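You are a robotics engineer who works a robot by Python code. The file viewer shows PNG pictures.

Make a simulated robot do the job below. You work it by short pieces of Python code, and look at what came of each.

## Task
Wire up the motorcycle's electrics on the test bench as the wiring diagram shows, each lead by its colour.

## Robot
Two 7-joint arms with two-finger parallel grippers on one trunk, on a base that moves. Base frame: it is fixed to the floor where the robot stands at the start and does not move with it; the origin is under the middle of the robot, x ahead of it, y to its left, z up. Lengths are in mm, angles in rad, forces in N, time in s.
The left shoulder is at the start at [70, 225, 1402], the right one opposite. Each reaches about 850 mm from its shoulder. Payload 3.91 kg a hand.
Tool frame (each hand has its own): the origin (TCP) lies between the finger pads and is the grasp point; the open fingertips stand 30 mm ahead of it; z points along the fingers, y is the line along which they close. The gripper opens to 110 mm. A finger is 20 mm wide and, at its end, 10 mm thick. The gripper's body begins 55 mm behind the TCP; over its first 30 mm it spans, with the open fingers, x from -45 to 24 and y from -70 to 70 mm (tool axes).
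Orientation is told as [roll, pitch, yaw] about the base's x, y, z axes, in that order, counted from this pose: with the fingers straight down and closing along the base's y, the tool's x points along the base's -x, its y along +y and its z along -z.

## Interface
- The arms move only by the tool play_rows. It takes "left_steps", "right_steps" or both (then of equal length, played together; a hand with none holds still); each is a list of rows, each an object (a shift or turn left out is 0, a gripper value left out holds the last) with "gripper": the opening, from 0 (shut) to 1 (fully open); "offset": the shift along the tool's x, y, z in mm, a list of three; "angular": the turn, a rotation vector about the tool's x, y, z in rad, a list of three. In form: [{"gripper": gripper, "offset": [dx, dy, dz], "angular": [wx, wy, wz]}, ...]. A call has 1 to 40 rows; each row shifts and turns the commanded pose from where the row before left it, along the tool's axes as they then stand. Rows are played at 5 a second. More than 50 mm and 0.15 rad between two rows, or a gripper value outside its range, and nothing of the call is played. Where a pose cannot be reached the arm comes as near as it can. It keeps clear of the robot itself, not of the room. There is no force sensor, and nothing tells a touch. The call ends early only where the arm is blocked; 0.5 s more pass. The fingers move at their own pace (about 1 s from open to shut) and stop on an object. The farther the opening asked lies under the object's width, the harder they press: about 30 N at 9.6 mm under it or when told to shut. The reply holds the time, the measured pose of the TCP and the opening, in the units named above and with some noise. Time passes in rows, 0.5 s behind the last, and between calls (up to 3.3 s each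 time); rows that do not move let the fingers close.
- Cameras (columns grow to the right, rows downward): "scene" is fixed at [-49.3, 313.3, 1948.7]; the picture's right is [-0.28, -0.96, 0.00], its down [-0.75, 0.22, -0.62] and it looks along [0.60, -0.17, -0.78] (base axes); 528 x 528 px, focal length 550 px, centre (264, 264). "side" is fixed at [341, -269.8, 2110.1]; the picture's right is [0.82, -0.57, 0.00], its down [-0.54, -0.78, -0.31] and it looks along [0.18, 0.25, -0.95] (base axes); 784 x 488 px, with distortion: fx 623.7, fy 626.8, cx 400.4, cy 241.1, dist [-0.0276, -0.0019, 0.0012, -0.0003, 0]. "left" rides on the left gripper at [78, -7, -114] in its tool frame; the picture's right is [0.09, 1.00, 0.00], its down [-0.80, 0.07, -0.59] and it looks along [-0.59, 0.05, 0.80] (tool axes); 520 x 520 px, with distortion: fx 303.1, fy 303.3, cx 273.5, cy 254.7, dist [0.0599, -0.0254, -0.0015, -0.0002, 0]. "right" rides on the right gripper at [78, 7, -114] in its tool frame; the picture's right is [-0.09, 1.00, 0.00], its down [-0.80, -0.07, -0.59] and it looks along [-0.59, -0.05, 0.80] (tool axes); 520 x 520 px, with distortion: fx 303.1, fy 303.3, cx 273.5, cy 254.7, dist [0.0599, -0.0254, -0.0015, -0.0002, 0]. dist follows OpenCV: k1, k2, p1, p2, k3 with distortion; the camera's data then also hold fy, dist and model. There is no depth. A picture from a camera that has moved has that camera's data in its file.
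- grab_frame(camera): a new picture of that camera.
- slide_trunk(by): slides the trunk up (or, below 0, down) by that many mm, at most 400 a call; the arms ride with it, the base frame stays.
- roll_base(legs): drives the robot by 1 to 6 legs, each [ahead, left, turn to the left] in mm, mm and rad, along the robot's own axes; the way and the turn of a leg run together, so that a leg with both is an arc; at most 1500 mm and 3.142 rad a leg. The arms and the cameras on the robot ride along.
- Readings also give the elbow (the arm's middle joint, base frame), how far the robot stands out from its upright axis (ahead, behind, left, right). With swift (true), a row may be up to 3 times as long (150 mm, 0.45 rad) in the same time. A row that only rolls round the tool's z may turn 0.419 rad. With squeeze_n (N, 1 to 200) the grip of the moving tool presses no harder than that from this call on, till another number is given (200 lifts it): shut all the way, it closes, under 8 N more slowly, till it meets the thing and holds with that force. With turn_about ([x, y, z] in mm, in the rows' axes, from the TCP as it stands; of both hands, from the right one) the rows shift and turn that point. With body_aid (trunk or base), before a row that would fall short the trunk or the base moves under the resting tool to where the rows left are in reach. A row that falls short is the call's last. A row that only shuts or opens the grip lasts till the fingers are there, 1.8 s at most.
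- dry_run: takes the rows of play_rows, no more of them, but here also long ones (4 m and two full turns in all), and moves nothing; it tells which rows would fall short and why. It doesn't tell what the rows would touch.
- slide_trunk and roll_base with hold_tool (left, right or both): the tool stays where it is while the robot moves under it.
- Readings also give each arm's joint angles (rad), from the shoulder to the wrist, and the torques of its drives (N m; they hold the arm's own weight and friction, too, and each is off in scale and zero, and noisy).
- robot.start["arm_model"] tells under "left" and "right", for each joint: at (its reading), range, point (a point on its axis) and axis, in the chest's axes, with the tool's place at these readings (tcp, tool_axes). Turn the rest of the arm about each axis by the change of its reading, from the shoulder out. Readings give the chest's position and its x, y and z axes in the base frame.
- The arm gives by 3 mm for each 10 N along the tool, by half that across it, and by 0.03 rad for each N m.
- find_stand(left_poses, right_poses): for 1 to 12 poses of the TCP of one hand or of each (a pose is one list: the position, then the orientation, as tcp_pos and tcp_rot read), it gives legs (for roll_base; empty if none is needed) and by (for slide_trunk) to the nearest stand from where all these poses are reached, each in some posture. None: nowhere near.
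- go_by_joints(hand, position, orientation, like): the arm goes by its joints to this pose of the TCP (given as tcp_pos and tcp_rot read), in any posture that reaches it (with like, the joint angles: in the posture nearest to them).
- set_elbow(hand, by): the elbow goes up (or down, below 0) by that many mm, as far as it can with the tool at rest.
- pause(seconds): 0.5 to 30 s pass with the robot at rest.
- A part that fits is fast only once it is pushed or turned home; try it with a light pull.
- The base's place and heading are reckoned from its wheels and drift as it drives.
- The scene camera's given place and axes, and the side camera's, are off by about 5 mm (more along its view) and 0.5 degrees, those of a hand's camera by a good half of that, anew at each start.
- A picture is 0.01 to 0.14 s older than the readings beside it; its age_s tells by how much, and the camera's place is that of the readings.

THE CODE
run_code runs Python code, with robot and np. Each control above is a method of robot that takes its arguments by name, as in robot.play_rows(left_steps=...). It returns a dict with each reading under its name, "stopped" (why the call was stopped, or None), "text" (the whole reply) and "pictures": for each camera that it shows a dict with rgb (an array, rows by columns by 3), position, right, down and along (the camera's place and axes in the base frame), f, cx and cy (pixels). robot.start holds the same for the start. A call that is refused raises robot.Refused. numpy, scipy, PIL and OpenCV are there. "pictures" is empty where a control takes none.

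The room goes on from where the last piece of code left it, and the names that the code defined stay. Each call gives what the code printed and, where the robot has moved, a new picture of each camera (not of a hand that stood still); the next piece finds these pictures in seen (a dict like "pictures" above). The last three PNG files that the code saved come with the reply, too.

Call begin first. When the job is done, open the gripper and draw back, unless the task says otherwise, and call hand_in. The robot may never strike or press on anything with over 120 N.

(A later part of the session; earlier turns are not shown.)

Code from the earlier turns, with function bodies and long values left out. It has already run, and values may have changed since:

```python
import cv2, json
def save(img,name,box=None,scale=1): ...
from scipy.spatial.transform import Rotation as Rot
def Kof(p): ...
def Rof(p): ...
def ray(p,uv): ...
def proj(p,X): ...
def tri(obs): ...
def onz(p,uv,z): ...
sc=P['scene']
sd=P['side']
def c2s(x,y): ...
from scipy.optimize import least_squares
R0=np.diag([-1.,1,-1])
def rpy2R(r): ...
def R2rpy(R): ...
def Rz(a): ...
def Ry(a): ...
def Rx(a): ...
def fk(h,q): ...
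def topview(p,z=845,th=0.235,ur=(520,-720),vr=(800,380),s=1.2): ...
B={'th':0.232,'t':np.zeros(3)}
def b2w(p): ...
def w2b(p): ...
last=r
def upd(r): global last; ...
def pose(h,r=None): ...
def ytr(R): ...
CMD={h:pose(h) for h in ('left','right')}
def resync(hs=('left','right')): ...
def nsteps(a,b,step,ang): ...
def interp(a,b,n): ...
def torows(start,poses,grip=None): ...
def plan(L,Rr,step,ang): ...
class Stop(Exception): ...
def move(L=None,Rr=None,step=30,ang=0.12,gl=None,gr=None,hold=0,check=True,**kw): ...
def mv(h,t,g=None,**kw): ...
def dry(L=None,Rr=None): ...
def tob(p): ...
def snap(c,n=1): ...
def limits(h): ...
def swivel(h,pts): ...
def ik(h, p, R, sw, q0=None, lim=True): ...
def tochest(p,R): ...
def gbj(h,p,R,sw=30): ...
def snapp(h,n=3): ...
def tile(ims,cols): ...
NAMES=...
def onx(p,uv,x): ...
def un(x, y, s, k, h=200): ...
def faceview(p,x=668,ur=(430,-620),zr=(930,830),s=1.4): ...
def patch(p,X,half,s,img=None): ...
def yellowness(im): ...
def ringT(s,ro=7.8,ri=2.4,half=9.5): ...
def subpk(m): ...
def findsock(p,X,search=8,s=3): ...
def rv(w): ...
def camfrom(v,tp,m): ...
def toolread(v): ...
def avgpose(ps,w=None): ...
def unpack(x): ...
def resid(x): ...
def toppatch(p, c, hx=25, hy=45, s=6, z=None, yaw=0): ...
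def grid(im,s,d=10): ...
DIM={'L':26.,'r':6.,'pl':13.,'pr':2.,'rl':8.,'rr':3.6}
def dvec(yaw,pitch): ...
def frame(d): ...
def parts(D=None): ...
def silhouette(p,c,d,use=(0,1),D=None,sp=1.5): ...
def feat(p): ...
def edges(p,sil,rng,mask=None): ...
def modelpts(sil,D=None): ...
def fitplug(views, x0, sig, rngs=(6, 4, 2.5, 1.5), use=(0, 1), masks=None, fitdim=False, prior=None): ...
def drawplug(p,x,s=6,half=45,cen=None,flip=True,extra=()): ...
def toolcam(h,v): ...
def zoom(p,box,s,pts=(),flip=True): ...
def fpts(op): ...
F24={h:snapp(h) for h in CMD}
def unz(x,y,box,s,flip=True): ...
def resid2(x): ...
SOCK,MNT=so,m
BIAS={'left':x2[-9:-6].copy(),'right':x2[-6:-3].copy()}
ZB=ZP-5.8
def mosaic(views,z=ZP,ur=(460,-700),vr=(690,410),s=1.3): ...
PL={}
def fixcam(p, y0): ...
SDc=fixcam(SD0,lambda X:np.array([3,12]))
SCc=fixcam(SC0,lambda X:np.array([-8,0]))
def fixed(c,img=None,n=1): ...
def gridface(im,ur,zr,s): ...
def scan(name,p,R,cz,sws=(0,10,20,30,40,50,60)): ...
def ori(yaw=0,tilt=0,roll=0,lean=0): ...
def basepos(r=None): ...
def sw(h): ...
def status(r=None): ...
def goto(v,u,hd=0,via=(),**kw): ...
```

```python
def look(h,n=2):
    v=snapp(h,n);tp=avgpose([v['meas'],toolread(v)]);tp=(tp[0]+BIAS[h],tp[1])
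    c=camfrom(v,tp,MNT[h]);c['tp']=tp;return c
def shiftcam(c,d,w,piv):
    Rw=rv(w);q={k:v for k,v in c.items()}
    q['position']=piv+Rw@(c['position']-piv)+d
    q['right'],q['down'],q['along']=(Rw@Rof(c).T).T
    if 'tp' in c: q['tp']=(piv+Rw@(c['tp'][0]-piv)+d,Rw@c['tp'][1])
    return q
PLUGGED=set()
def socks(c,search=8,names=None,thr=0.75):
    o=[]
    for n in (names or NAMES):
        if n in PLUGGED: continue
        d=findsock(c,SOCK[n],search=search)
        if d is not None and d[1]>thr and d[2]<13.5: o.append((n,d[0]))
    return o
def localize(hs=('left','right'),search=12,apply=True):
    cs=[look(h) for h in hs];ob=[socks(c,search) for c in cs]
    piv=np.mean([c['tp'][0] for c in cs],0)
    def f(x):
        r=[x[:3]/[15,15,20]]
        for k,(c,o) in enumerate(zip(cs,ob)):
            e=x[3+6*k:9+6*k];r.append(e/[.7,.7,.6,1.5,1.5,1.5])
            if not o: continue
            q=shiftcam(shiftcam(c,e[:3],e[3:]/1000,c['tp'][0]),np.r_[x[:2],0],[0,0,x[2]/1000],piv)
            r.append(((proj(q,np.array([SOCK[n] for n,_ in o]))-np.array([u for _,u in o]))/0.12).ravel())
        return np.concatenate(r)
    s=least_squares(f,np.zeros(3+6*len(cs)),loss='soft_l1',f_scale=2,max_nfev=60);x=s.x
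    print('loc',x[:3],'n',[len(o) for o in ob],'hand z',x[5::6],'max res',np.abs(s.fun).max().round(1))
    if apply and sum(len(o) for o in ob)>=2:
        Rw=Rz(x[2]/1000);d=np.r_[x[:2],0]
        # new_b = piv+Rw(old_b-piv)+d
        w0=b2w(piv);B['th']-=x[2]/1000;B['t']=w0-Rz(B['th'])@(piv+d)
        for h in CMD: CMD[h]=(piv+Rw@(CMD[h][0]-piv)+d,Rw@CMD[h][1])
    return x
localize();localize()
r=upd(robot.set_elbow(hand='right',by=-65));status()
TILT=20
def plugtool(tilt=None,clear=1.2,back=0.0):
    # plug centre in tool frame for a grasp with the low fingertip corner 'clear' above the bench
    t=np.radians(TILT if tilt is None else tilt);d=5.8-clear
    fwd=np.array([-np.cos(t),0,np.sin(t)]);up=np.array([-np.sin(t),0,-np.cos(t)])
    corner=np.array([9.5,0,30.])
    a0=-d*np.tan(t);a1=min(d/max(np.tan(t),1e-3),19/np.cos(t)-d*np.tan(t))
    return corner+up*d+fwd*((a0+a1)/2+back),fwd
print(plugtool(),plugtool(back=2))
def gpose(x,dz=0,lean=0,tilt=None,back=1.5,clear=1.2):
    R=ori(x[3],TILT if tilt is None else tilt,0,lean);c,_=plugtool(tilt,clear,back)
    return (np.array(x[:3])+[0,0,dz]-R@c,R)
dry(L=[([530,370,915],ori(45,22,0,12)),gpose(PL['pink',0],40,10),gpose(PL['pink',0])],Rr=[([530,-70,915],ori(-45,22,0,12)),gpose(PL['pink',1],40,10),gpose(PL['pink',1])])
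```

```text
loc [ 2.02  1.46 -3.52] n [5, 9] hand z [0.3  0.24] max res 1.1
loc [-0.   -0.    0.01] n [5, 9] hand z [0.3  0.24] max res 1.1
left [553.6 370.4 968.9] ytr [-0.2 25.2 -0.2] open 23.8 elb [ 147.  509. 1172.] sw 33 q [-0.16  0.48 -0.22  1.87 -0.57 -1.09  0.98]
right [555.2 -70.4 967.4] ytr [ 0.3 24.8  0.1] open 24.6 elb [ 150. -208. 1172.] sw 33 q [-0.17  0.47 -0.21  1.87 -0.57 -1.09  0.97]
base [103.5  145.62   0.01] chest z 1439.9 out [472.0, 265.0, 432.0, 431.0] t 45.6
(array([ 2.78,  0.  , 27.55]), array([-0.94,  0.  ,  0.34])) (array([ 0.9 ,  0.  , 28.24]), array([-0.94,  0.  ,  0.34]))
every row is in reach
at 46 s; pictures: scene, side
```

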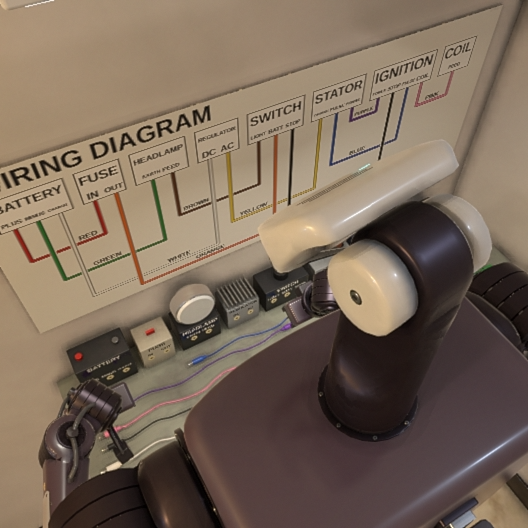

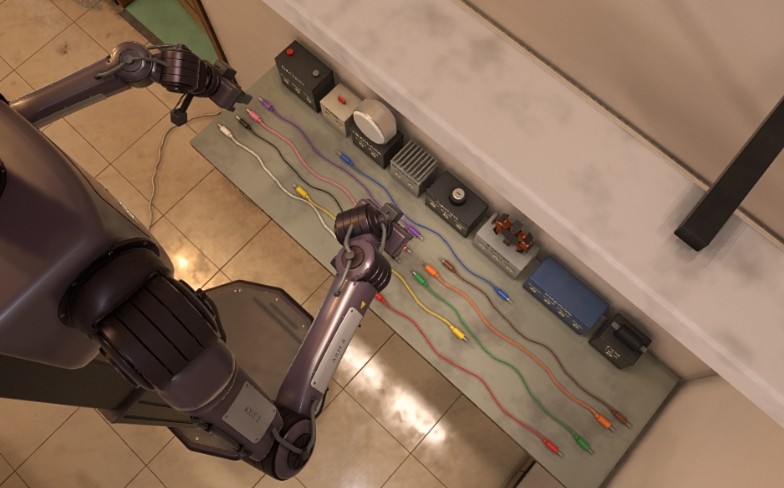

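```python
BACK=3.0
def gpose(x,dz=0,lean=0,tilt=None,back=None,clear=1.2):
    R=ori(x[3],TILT if tilt is None else tilt,0,lean);c,_=plugtool(tilt,clear,BACK if back is None else back)
    return (np.array(x[:3])+[0,0,dz]-R@c,R)
move(L=([540,370,915],ori(45,22,0,12)),Rr=([540,-70,915],ori(-45,22,0,12)),gl=20,gr=20);status()
move(L=gpose(PL['pink',0],35,8),Rr=gpose(PL['pink',1],35,8),hold=2);status()
HS=('left','right')
cs={h:look(h) for h in HS}
ims=[]
for k,h in enumerate(HS):
    xx,e,n=fitplug([cs[h]],PL['pink',k],[5,5,0.01,5,0.01],rngs=(5,3,2,1.5));print(h,xx,e,n,'tp-cmd',cs[h]['tp'][0]-CMD[h][0]);ims.append(drawplug(cs[h],xx,5,65))
save(np.hstack(ims),'a.png')
```

```text
left [538.4 369.4 916.8] ytr [44.7 30.7 -8.2] open 20.1 elb [ 177.  516. 1174.] sw 38 q [-0.04  0.55 -0.76  1.72  0.49 -1.15  1.22]
right [538.  -71.2 915. ] ytr [-44.5  30.6   8.6] open 20.6 elb [ 176. -221. 1174.] sw 37 q [-0.07  0.55 -0.74  1.72  0.49 -1.14  1.22]
base [103.63 145.7    0.01] chest z 1439.9 out [468.0, 265.0, 448.0, 449.0] t 47.5
left [570.8 370.8 887.7] ytr [89.8 19.9 -7.7] open 20.1 elb [ 227.  428. 1148.] sw 20 q [ 0.13  0.21 -0.59  1.36  0.66 -1.38  1.5 ]
right [569.  -71.3 886. ] ytr [-90.4  20.    8.1] open 20.6 elb [ 226. -125. 1150.] sw 19 q [ 0.12  0.21 -0.59  1.36  0.71 -1.37  1.48]
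base [103.6  145.6    0.01] chest z 1437.8 out [517.0, 265.0, 353.0, 352.0] t 50.3
left [574.68 383.15 825.45  90.    -0.  ] 0.20732936608016667 68 tp-cmd [ 0.01 -0.29  1.48]
right [574.08 -80.53 825.45 -90.34  -0.  ] 0.07249226471266883 75 tp-cmd [-0.42 -1.69 -0.73]
at 50 s; pictures: scene, right, left, side, a.png
```

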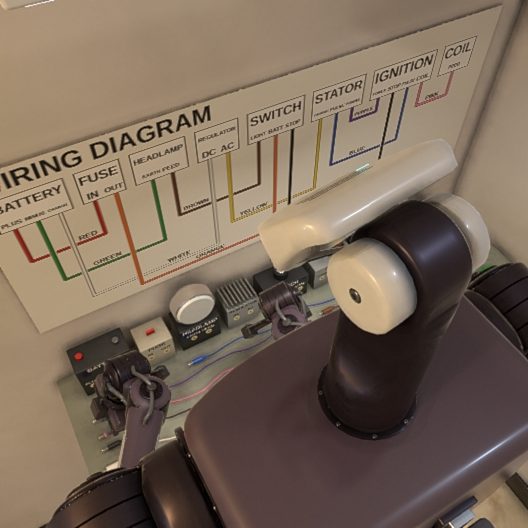

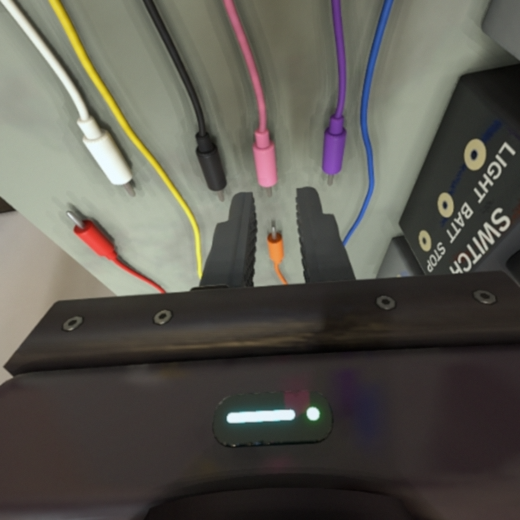

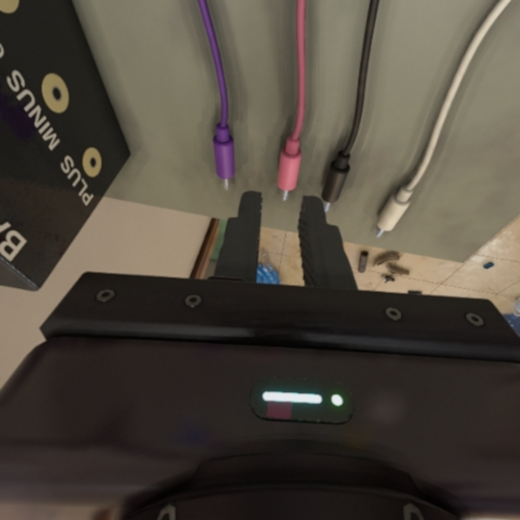

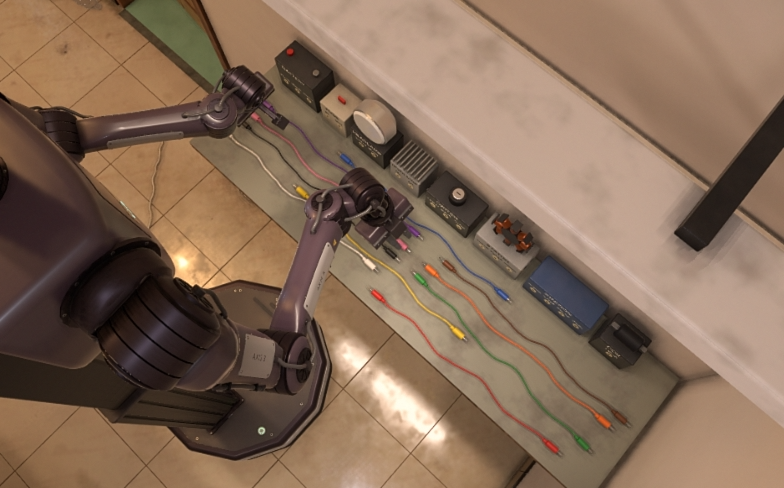

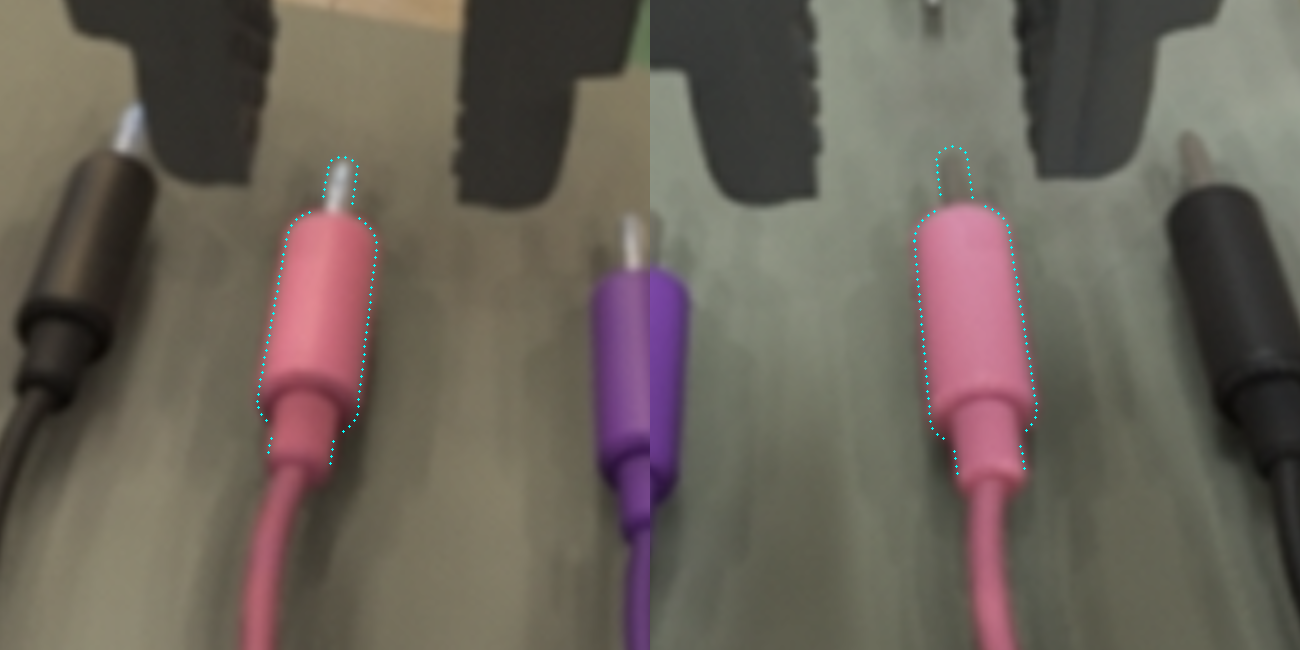

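```python
NF={h:1 for h in HS}
def resync(hs=HS):
    for h in hs:
        p,R=pose(h);CMD[h]=(p+BIAS[h],R);NF[h]=1
def lookf(h,n=2):
    # look, and pull the commanded-pose estimate toward the readings
    c=look(h,n);NF[h]=min(NF[h]+2,7);g=2/NF[h]
    p,R=CMD[h];tp=c['tp']
    CMD[h]=(p+g*(tp[0]-p),rv(g*Rot.from_matrix(tp[1]@R.T).as_rotvec())@R)
    q=camfrom(c,(CMD[h][0],tp[1]),MNT[h]);q['tp']=(CMD[h][0],tp[1]);return q
def fingermask(h,op,grow=1):
    c=toolcam(h,F24[h]);M=np.zeros((520,520),np.uint8)
    for sg in (-1,1):
        for (z0,z1,w) in ((15,30,10),(-60,15,17)):
            Pn=np.array([[a,sg*(op/2+b),z] for a in (-9.7,9.7) for b in (0.9,w) for z in (z0,z1)],float)
            cv2.fillConvexPoly(M,cv2.convexHull(proj(c,Pn).round().astype(np.int32)),1)
    M[284:]=1
    return cv2.dilate(M,np.ones((2*grow+1,2*grow+1),np.uint8))>0 if grow else M>0
def seeplug(h,x0,sig=(5,5,0.01,8,0.01),rngs=(5,3,2,1.5),ims=None):
    c=lookf(h)
    xx,e,n=fitplug([c],x0,sig,rngs=rngs,masks=[fingermask(h,last[h+'_opening'])])
    print(h,'plug',xx,'res %.2f n %d'%(e,n),'moved',(xx-x0)[[0,1,3]])
    if ims is not None: ims.append(drawplug(c,xx,4,55))
    return xx
ims=[]
X=[seeplug(h,PL['pink',k]) for k,h in enumerate(HS)]
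move(L=gpose(X[0],7),Rr=gpose(X[1],7),step=12,hold=2)
X=[seeplug(h,X[k],ims=ims) for k,h in enumerate(HS)]
move(L=gpose(X[0],0),Rr=gpose(X[1],0),step=4,hold=2);status()
X=[seeplug(h,X[k],ims=ims) for k,h in enumerate(HS)]
for k,h in enumerate(HS):
    p,R=CMD[h];print(h,'plug in tool',R.T@(X[k][:3]-p),plugtool(back=BACK)[0],'corner above bench',(p+R@[9.5,0,30])[2]-ZB, last[h+'_joint torques'])
save(tile(ims,2),'a.png')
```

```text
left plug [574.65 382.77 825.45  90.09  -0.  ] res 0.20 n 68 moved [0.24 0.9  0.4 ]
right plug [574.24 -80.17 825.45 -90.36  -0.  ] res 0.07 n 73 moved [ 0.11 -0.42 -0.34]
left plug [573.71 383.22 825.45  89.83  -0.  ] res 0.26 n 69 moved [-0.94  0.45 -0.26]
right plug [573.79 -80.22 825.45 -90.22  -0.  ] res 0.14 n 73 moved [-0.45 -0.05  0.13]
left [574.  373.9 852.5] ytr [90.  20.1 -0.2] open 20.1 elb [ 251.  398. 1151.] sw 15 q [ 0.21  0.12 -0.52  1.12  0.58 -1.37  1.48]
right [573.4 -69.8 853.5] ytr [-90.2  20.1  -0.1] open 20.6 elb [ 255.  -98. 1150.] sw 14 q [ 0.21  0.11 -0.52  1.12  0.62 -1.38  1.45]
base [103.6  145.6    0.01] chest z 1437.8 out [527.0, 265.0, 324.0, 322.0] t 52.8
left plug [573.7  383.63 825.45  89.9   -0.  ] res 0.31 n 68 moved [-0.01  0.41  0.07]
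right plug [573.78 -79.83 825.45 -90.03  -0.  ] res 0.17 n 73 moved [-0.01  0.39  0.19]
left plug in tool [-0.16 -0.04 28.78] [-0.04  0.   28.58] corner above bench 1.3409939607018941 [11.94, -0.51, 1.2, 8.87, 0.48, 0.02, -0.21]
right plug in tool [ 0.39 -0.27 28.57] [-0.04  0.   28.58] corner above bench 1.3418229460896782 [10.04, -0.62, 0.6, 7.49, 0.33, 0.08, 0.03]
at 53 s; pictures: scene, right, left, side, a.png
```

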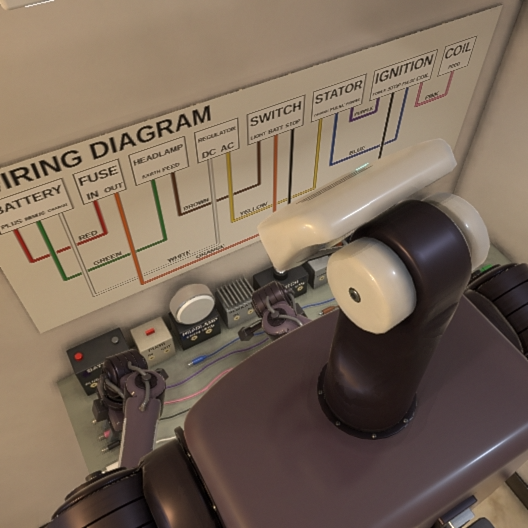

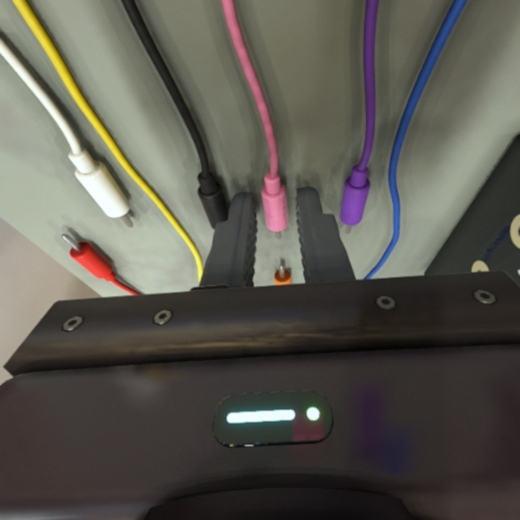

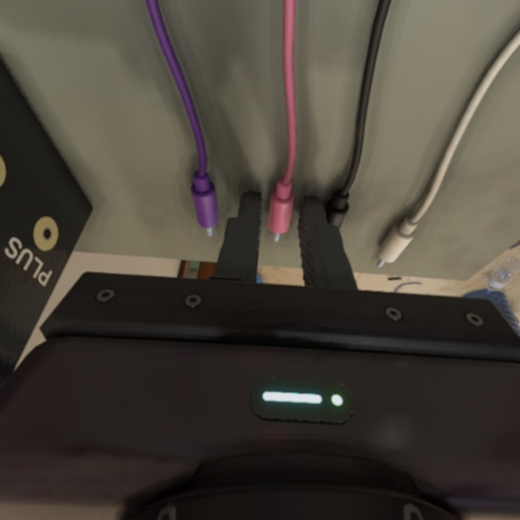

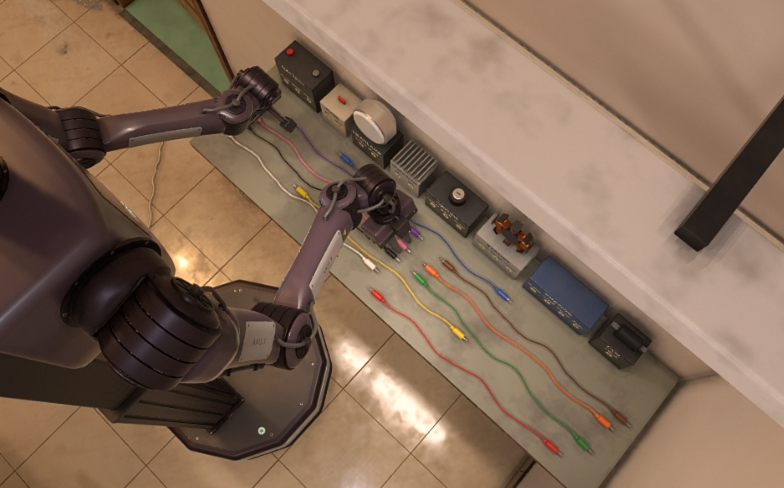

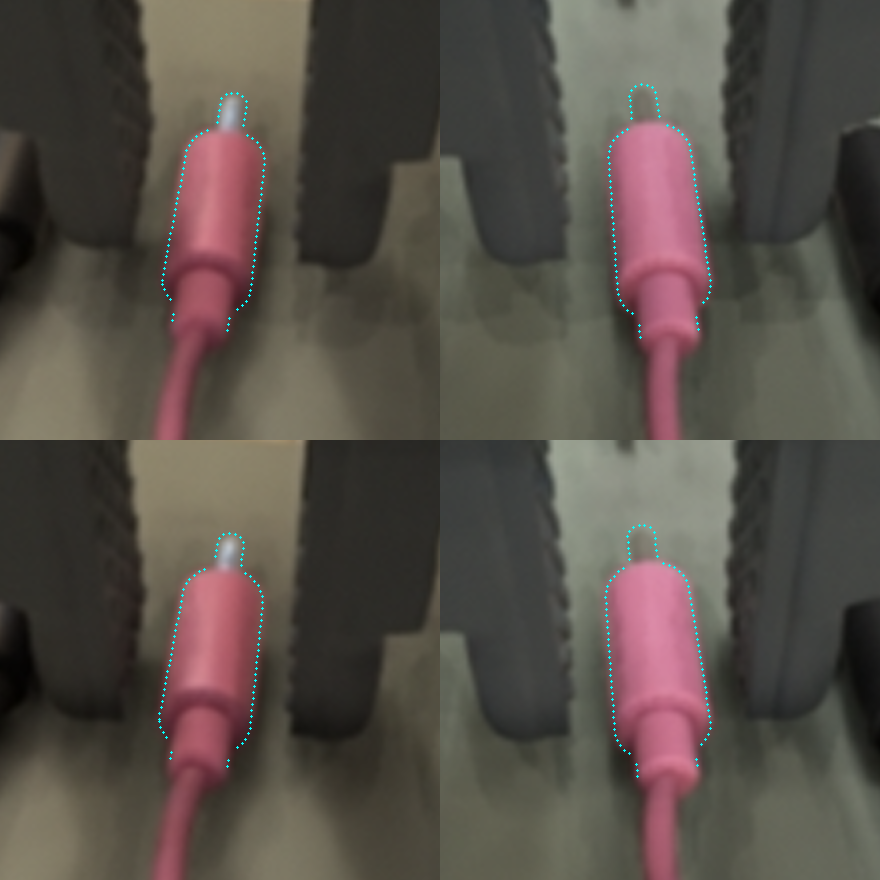

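```python
def grip(gl=None,gr=None,n=1,**kw):
    a={}
    if gl is not None: a['left_steps']=[{'gripper':gl/110}]*n
    if gr is not None: a['right_steps']=[{'gripper':gr/110}]*n
    r=upd(robot.play_rows(**a,**kw));print('open',r['left_opening'],r['right_opening']);return r
RL=ori(0,TILT)
IH={}
def levcam(h,c): return camfrom({k:v for k,v in c.items()},(np.zeros(3),RL),MNT[h])
def setih(h,x):
    p,R=CMD[h];M=RL@R.T;d=M@dvec(*x[3:5])
    IH[h]=np.r_[M@(x[:3]-p),np.degrees(np.arctan2(d[1],d[0])),np.degrees(np.arcsin(d[2]))]
def inhand(h,c=None,sig=(3,1,0.25,3,0.3),ims=None,store=True,use=(0,1)):
    c=levcam(h,c or snap(h,3))
    xx,e,n=fitplug([c],IH[h],sig,rngs=(3,2,1.5),use=use)
    print(h,'inhand',xx,'res %.2f n %d'%(e,n),'chg',xx-IH[h])
    if ims is not None: ims.append(drawplug(c,xx,6,40))
    if store: IH[h]=xx
    return xx
for k,h in enumerate(HS): setih(h,X[k]);print(IH[h])
grip(0,0,n=2)
ims=[]
for h in HS: inhand(h,ims=ims)
def up(h,dz,dx=0,dy=0): return (CMD[h][0]+[dx,dy,dz],CMD[h][1])
move(L=up('left',6,0,-2),Rr=up('right',6,0,2),step=3,hold=2);status()
for h in HS: inhand(h,ims=ims)
save(tile(ims,2),'a.png')
```

```text
[ 10.    -0.04 -26.99   0.05  -0.03]
[  9.4   -0.27 -26.98   0.2   -0.01]
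open 10.3 10.5
left inhand [  8.92   0.21 -27.04   0.37  -0.06] res 0.30 n 66 chg [-1.08  0.25 -0.05  0.31 -0.02]
right inhand [ 10.04  -0.21 -27.95  -0.3    0.02] res 0.29 n 75 chg [ 0.64  0.05 -0.97 -0.5   0.03]
left [574.6 372.  858.9] ytr [89.9 20.1 -0.2] open 10.3 elb [ 250.  403. 1149.] sw 15 q [ 0.21  0.13 -0.53  1.15  0.59 -1.4   1.48]
right [572.7 -66.9 858.3] ytr [-90.2  20.1  -0.2] open 10.0 elb [ 253. -103. 1150.] sw 15 q [ 0.21  0.12 -0.53  1.15  0.63 -1.41  1.45]
base [103.6  145.6    0.01] chest z 1437.7 out [527.0, 265.0, 327.0, 325.0] t 55.2
left inhand [  8.43   0.24 -27.03   0.47  -0.02] res 0.43 n 69 chg [-0.49  0.04  0.01  0.1   0.04]
right inhand [  9.93  -0.19 -27.97  -0.42   0.11] res 0.41 n 74 chg [-0.12  0.02 -0.01 -0.13  0.1 ]
at 55 s; pictures: scene, right, left, side, a.png
```

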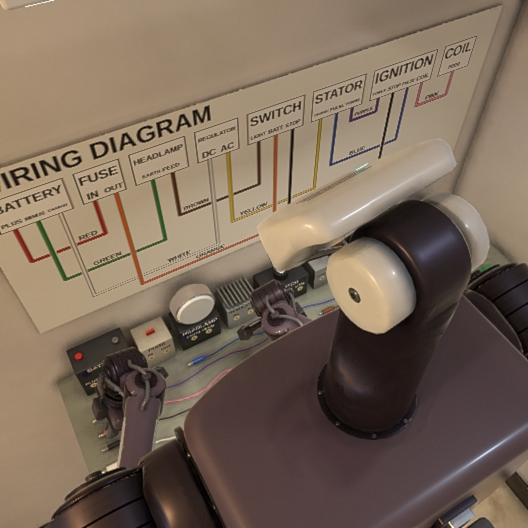

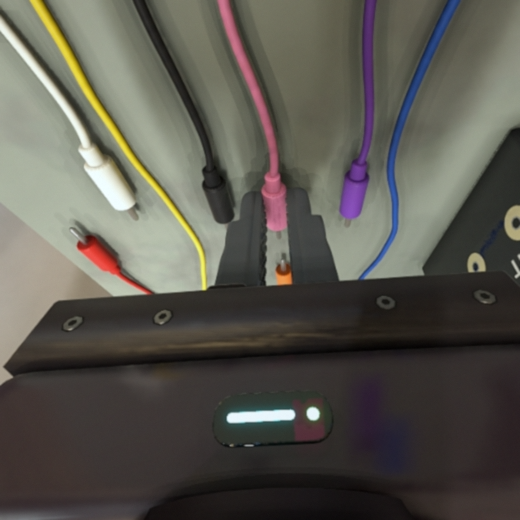

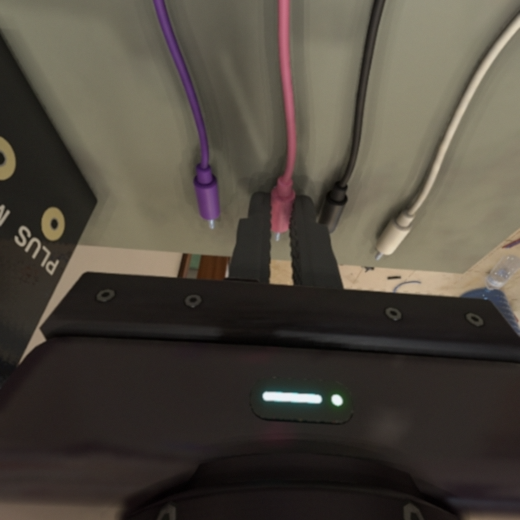

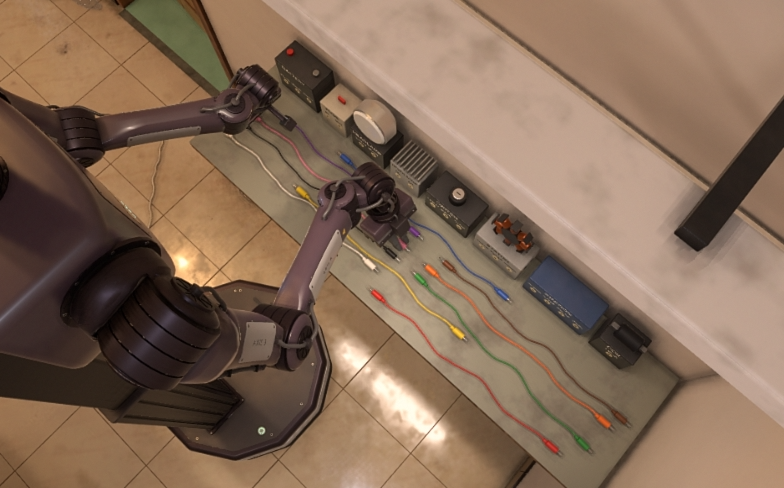

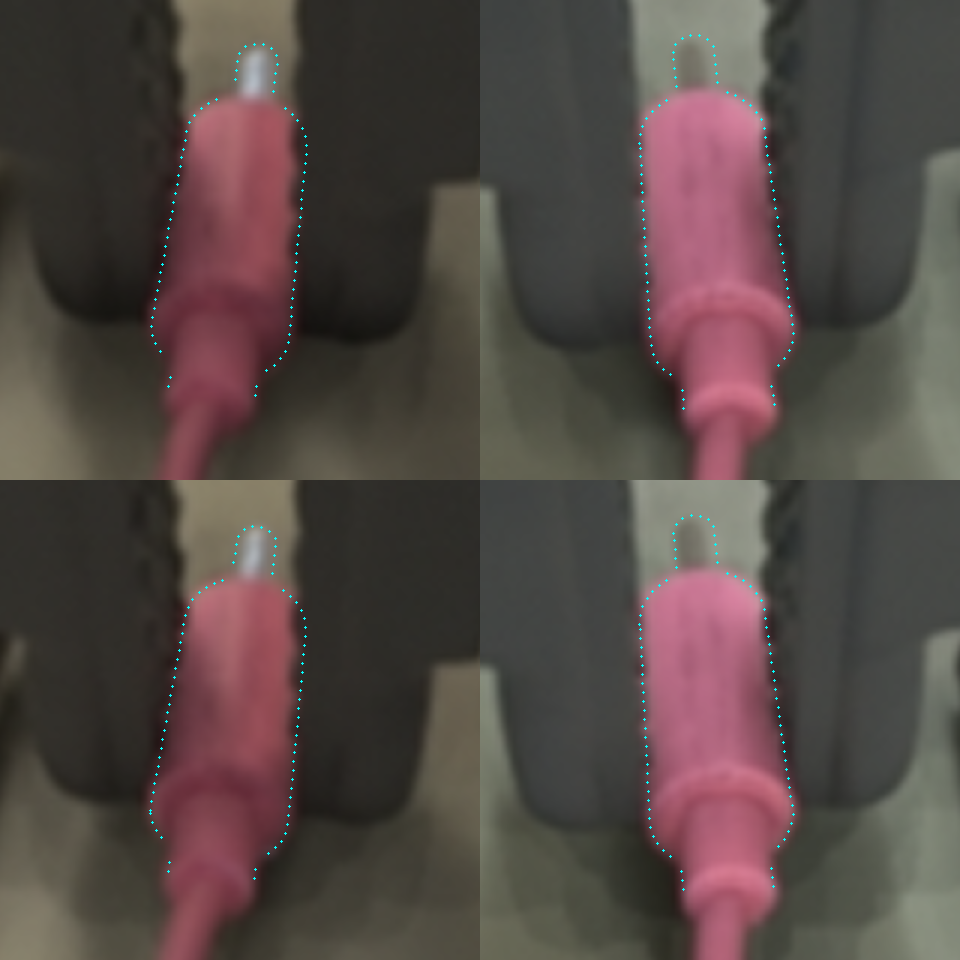

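```python
def fitplug(views,x0,sig,rngs=(6,4,2.5,1.5),use=(0,1),masks=None,prior=None,px=0.9):
    x=np.array(x0,float);pr=np.array(x0 if prior is None else prior,float);sig=np.array(sig,float)
    for rng in rngs:
        data=[]
        for j,p in enumerate(views):
            sil=silhouette(p,x[:3],dvec(*x[3:5]),use)
            if len(sil)==0: continue
            t,ok,st=edges(p,sil,rng,None if masks is None else masks[j])
            if ok.sum()>5: data.append((p,sil[ok],sil[ok,4:6]+sil[ok,6:8]*t[ok,None],modelpts(sil[ok])))
        if not data: return None,None,0
        fs=max(0.5,rng/4)
        def err(x):
            F=frame(dvec(*x[3:5]))
            return np.concatenate([((proj(p,x[:3]+M@F.T)-q)*sil[:,6:8]).sum(1) for p,sil,q,M in data])
        def f(x):
            e=err(x);return np.r_[np.sign(e)*fs*np.sqrt(np.log1p((e/fs)**2))/px,(x-pr)/sig]
        x=least_squares(f,x,max_nfev=15,x_scale=np.minimum(sig,1)).x
    e=err(x)
    return x,float(np.median(np.abs(e))),len(e)
IH['left']=np.array([9.5,0,-27.0,0,0]);IH['right']=np.array([9.4,0,-27.0,0,0])
def ppose(h,c,yaw=0,tilt=None,lean=0,roll=0):
    # tool pose that puts the held plug's centre at c
    R=ori(yaw,TILT if tilt is None else tilt,roll,lean);return (np.array(c,float)-R@RL.T@IH[h][:3],R)
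def plugat(h):
    p,R=CMD[h];return p+R@RL.T@IH[h][:3]
move(L=ppose('left',[574,374,870],90,lean=10),Rr=ppose('right',[574,-71,870],-90,lean=10),step=15)
move(L=ppose('left',[574,350,935],45,lean=12),Rr=ppose('right',[574,-47,935],-45,lean=12),step=20,ang=0.1,hold=2);status()
ims=[]
for h in HS: inhand(h,ims=ims)
save(tile(ims,2),'a.png')
```

```text
left [562.1 343.1 959.4] ytr [44.4 28.4 -8.7] open 10.4 elb [ 193.  511. 1170.] sw 34 q [ 0.02  0.51 -0.73  1.79  0.42 -1.29  1.21]
right [560.5 -41.3 959.1] ytr [-44.2  28.5   8.5] open 10.1 elb [ 194. -207. 1170.] sw 34 q [ 0.02  0.5  -0.74  1.8   0.48 -1.3   1.17]
base [103.6  145.6    0.01] chest z 1437.5 out [487.0, 265.0, 438.0, 436.0] t 58.5
left inhand [  8.59   0.15 -27.07   0.31  -0.04] res 0.31 n 69 chg [-0.91  0.15 -0.07  0.31 -0.04]
right inhand [  9.4   -0.13 -27.02  -0.9    0.03] res 0.53 n 73 chg [-0.   -0.13 -0.02 -0.9   0.03]
at 59 s; pictures: scene, right, left, side, a.png
```

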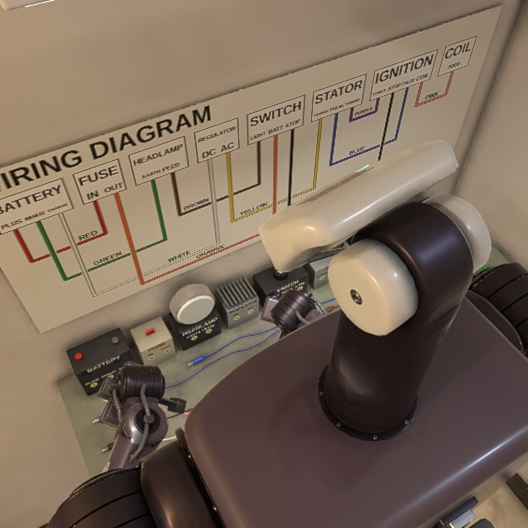

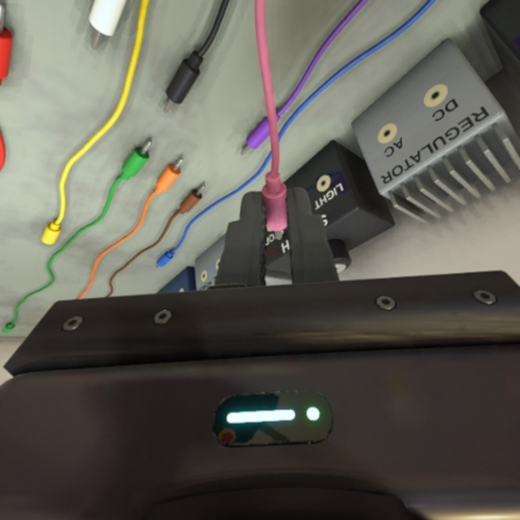

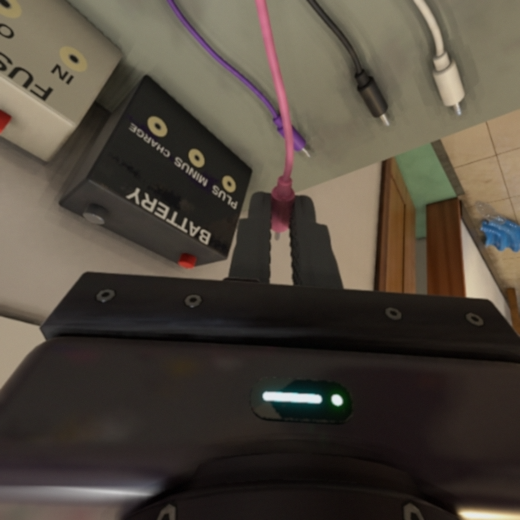

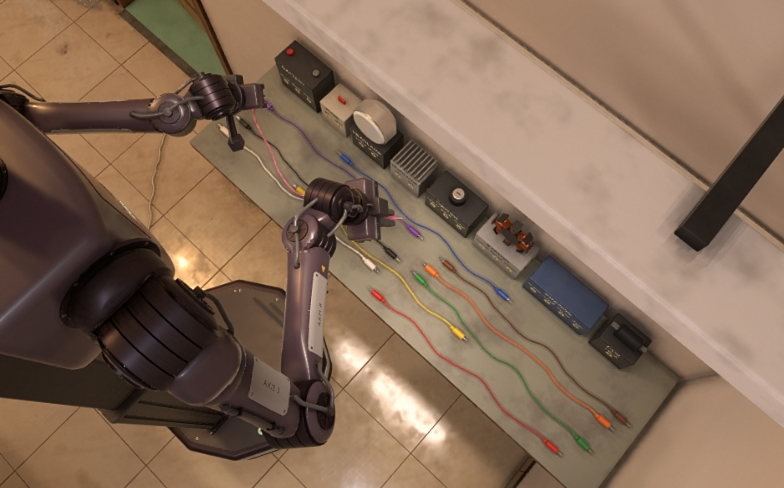

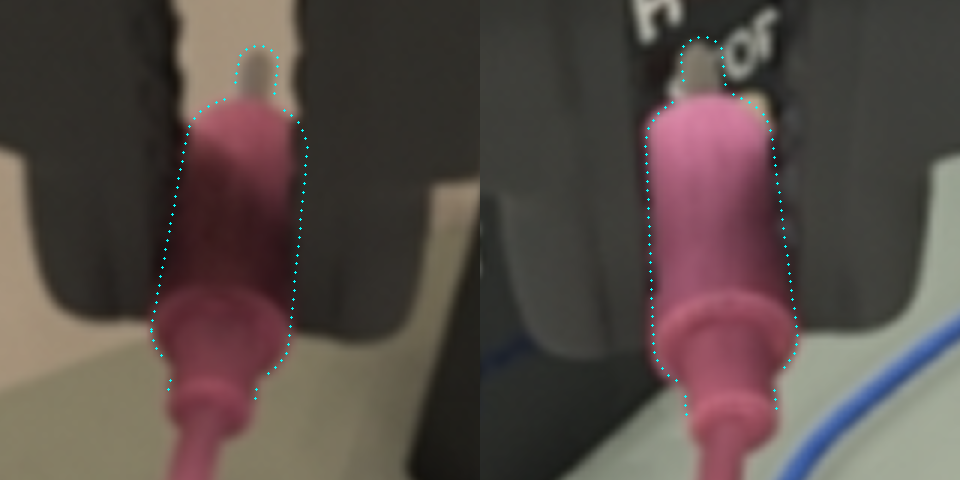

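```python
move(L=ppose('left',[570,325,945],15,tilt=25),Rr=ppose('right',[570,-25,945],-15,tilt=25),step=20,ang=0.1,hold=1);status()
def setsw(h,target):
    q=np.array(last[h+'_joint angles']);p,R,pts,_=fk(h,q)
    q2,e,pts2,s,mg=ik(h,p,R,target,q);dz=pts2[3][2]-pts[3][2]
    print('setsw',h,'dz',round(dz,1),q2,round(e,2),round(mg,2))
    if abs(dz)>0.7: upd(robot.set_elbow(hand=h,by=float(dz)))
    print(' now',round(sw(h)),last['stands out'])
setsw('right',16);status()
```

```text
left [560.  322.9 972.6] ytr [15.2 25.  -0.2] open 10.4 elb [ 171.  489. 1158.] sw 27 q [-0.07  0.42 -0.5   1.85 -0.   -1.28  0.88]
right [557.3 -21.1 970.4] ytr [-14.9  25.    0. ] open 10.1 elb [ 169. -186. 1160.] sw 26 q [-0.09  0.42 -0.51  1.87  0.05 -1.29  0.84]
base [103.6  145.6    0.01] chest z 1437.1 out [481.0, 265.0, 414.0, 414.0] t 60.4
setsw right dz -12.3 [-0.13  0.28 -0.49  1.85  0.45 -1.27  0.37] 0.0 0.66
 now 20 [480.0, 265.0, 414.0, 387.0]
left [559.5 322.5 972.1] ytr [15.3 25.  -0.2] open 10.4 elb [ 172.  490. 1161.] sw 26 q [-0.07  0.42 -0.51  1.85 -0.   -1.28  0.88]
right [557.3 -21.  970.1] ytr [-14.9  25.    0. ] open 10.1 elb [ 159. -167. 1153.] sw 20 q [-0.12  0.34 -0.5   1.86  0.32 -1.28  0.53]
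base [103.6  145.6    0.01] chest z 1437.3 out [480.0, 265.0, 414.0, 387.0] t 61.4
at 61 s; pictures: scene, right, left, side
```

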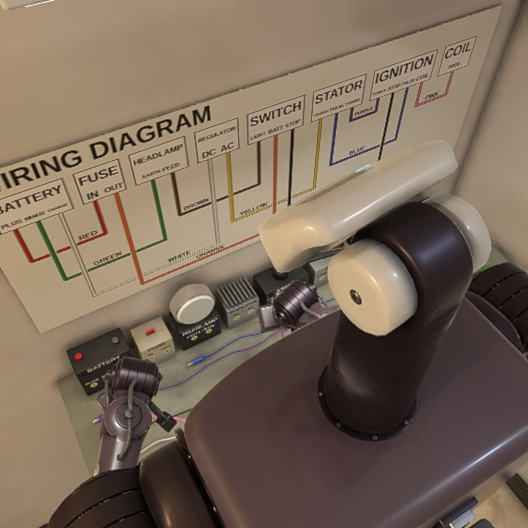

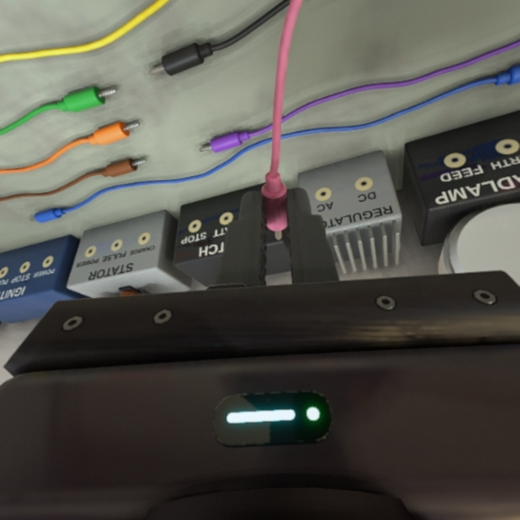

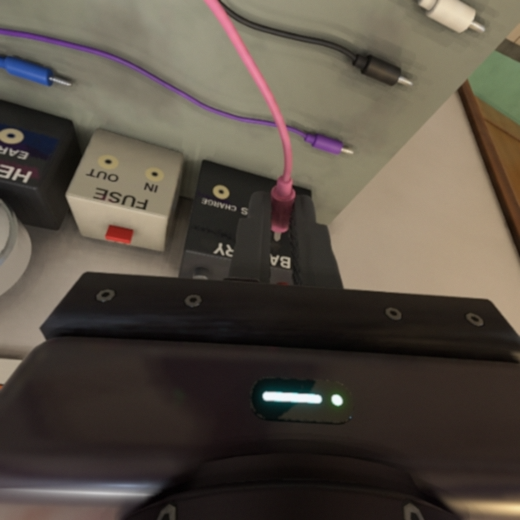

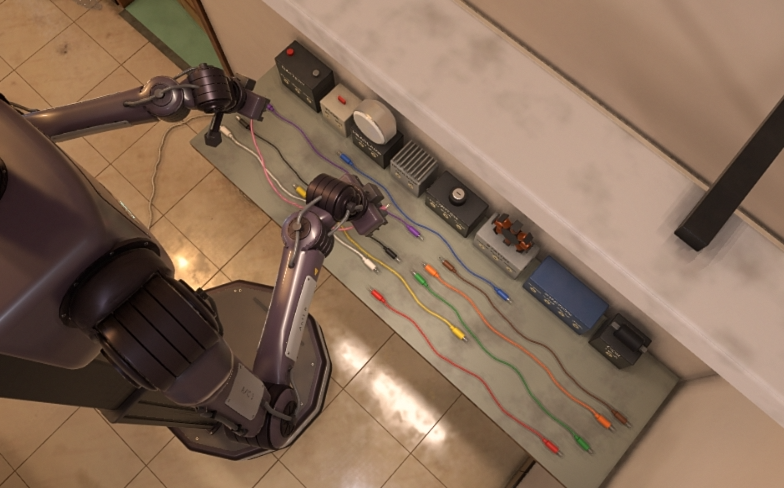

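```python
goto(115,-215);status()
localize();status()
save(mosaic([fixed('side')]),'a.png')
```

```text
left [569.  -25.2 971.3] ytr [15.2 25.  -0.3] open 10.4 elb [ 180.  140. 1162.] sw 27 q [-0.07  0.42 -0.51  1.85 -0.   -1.28  0.88]
right [ 565.8 -368.3  971.6] ytr [-15.1  25.2  -0.2] open 10.1 elb [ 167. -513. 1152.] sw 20 q [-0.12  0.34 -0.5   1.86  0.32 -1.28  0.54]
base [ 111.06 -201.32    0.  ] chest z 1438.5 out [480.0, 265.0, 416.0, 385.0] t 64.1
loc [  2.24 -11.32   0.03] n [3, 5] hand z [-0.27 -0.45] max res 0.8
left [571.2 -36.5 971.3] ytr [15.2 25.  -0.3] open 10.4 elb [ 182.  128. 1162.] sw 27 q [-0.07  0.42 -0.51  1.85 -0.   -1.28  0.88]
right [ 568.1 -379.7  971.6] ytr [-15.1  25.2  -0.2] open 10.1 elb [ 169. -524. 1152.] sw 20 q [-0.12  0.34 -0.5   1.86  0.32 -1.28  0.54]
base [ 113.3  -212.65    0.  ] chest z 1438.5 out [480.0, 265.0, 416.0, 385.0] t 64.1
at 64 s; pictures: scene, right, left, side, a.png
```

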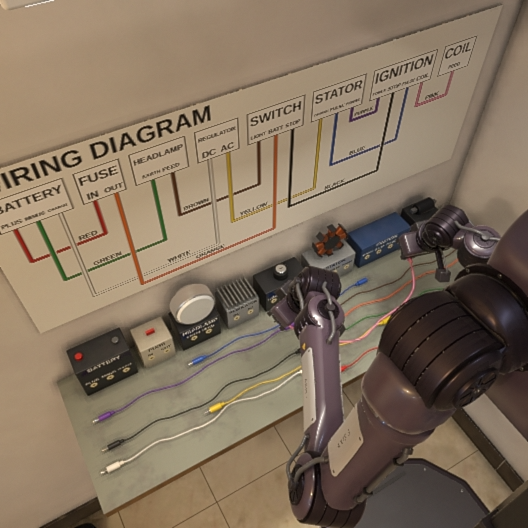

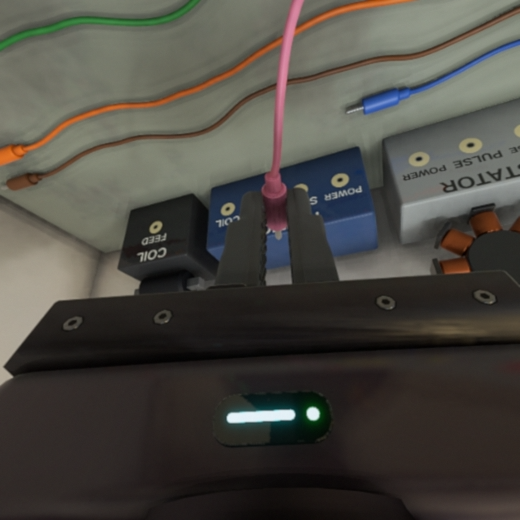

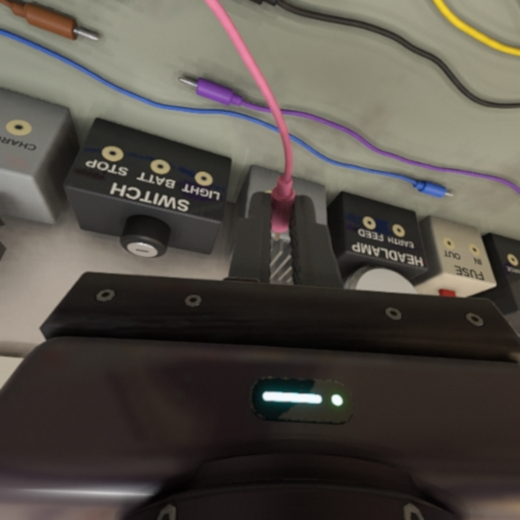

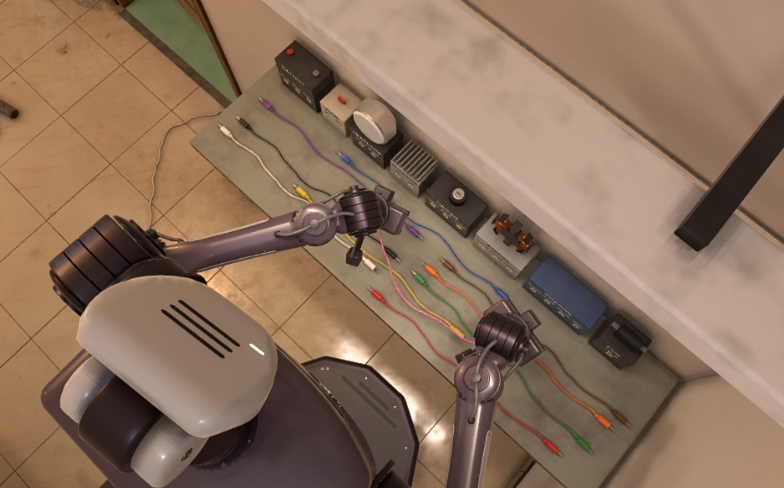

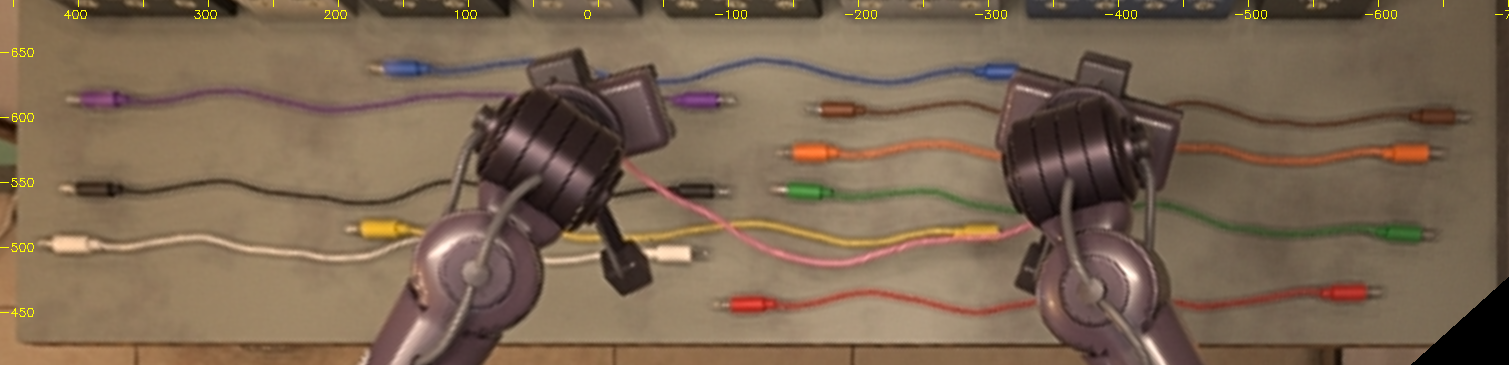

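```python
TIP=DIM['L']/2+DIM['pl']
def ipose(h,name,gap,d=(0,0)):
    # tool pose with the pin tip 'gap' mm before the socket face, plug axis along the socket axis
    c=SOCK[name]+[-gap-TIP,d[0],d[1]]
    return ppose(h,c,-0.1-IH[h][3],TILT-IH[h][4])
resync();localize()
move(L=ppose('left',[590,-130,945],5,tilt=22),Rr=ppose('right',[600,-480,925],0,tilt=22),step=20);status()
IH['right'][3]=0
move(L=ppose('left',[600,-200,930],0,tilt=22),Rr=ipose('right','COIL_FEED',20),step=20,hold=2);status()
c=lookf('right',3)
o=socks(c,6);print([(n,(u-proj(c,SOCK[n])).round(2)) for n,u in o])
ims=[];inhand('right',c,ims=ims,store=False)
save(np.hstack([ims[0],zoom(c,(215,175,335,295),4,[SOCK['COIL_FEED']])]),'a.png')
```

```text
loc [ 0.16  0.1  -0.72] n [8, 5] hand z [-0.43 -0.46] max res 0.9
left [ 581.7 -133.8  971.7] ytr [ 4.8 21.9  0.2] open 10.4 elb [ 227.   86. 1152.] sw 21 q [ 0.09  0.29 -0.68  1.74 -0.03 -1.35  0.83]
right [ 590.5 -480.9  950.8] ytr [-0.  21.8  0.4] open 10.1 elb [ 159. -451. 1140.] sw 4 q [-0.15  0.04  0.17  1.75 -0.34 -1.2   0.2 ]
base [ 113.48 -212.53    0.  ] chest z 1438.3 out [494.0, 265.0, 370.0, 331.0] t 66.2
left [ 592.2 -203.8  954.5] ytr [-0.  21.9  0.4] open 10.4 elb [ 262.   53. 1150.] sw 21 q [ 0.22  0.18 -0.84  1.55  0.01 -1.31  0.84]
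right [ 622.4 -548.1  880.8] ytr [-0.  19.9  0.2] open 10.1 elb [ 215. -476. 1142.] sw 9 q [ 0.02  0.12  0.26  1.35 -0.38 -1.03  0.12]
base [ 113.48 -212.53    0.  ] chest z 1439.8 out [526.0, 265.0, 338.0, 395.0] t 69.0
[('IG_PULSE', array([0.04, 1.19])), ('IG_COIL', array([-0.21,  1.19]))]
right inhand [  8.92  -0.07 -27.    -0.58   0.07] res 0.40 n 74 chg [-0.48  0.05  0.02 -0.58  0.04]
at 69 s; pictures: scene, right, left, side, a.png
```

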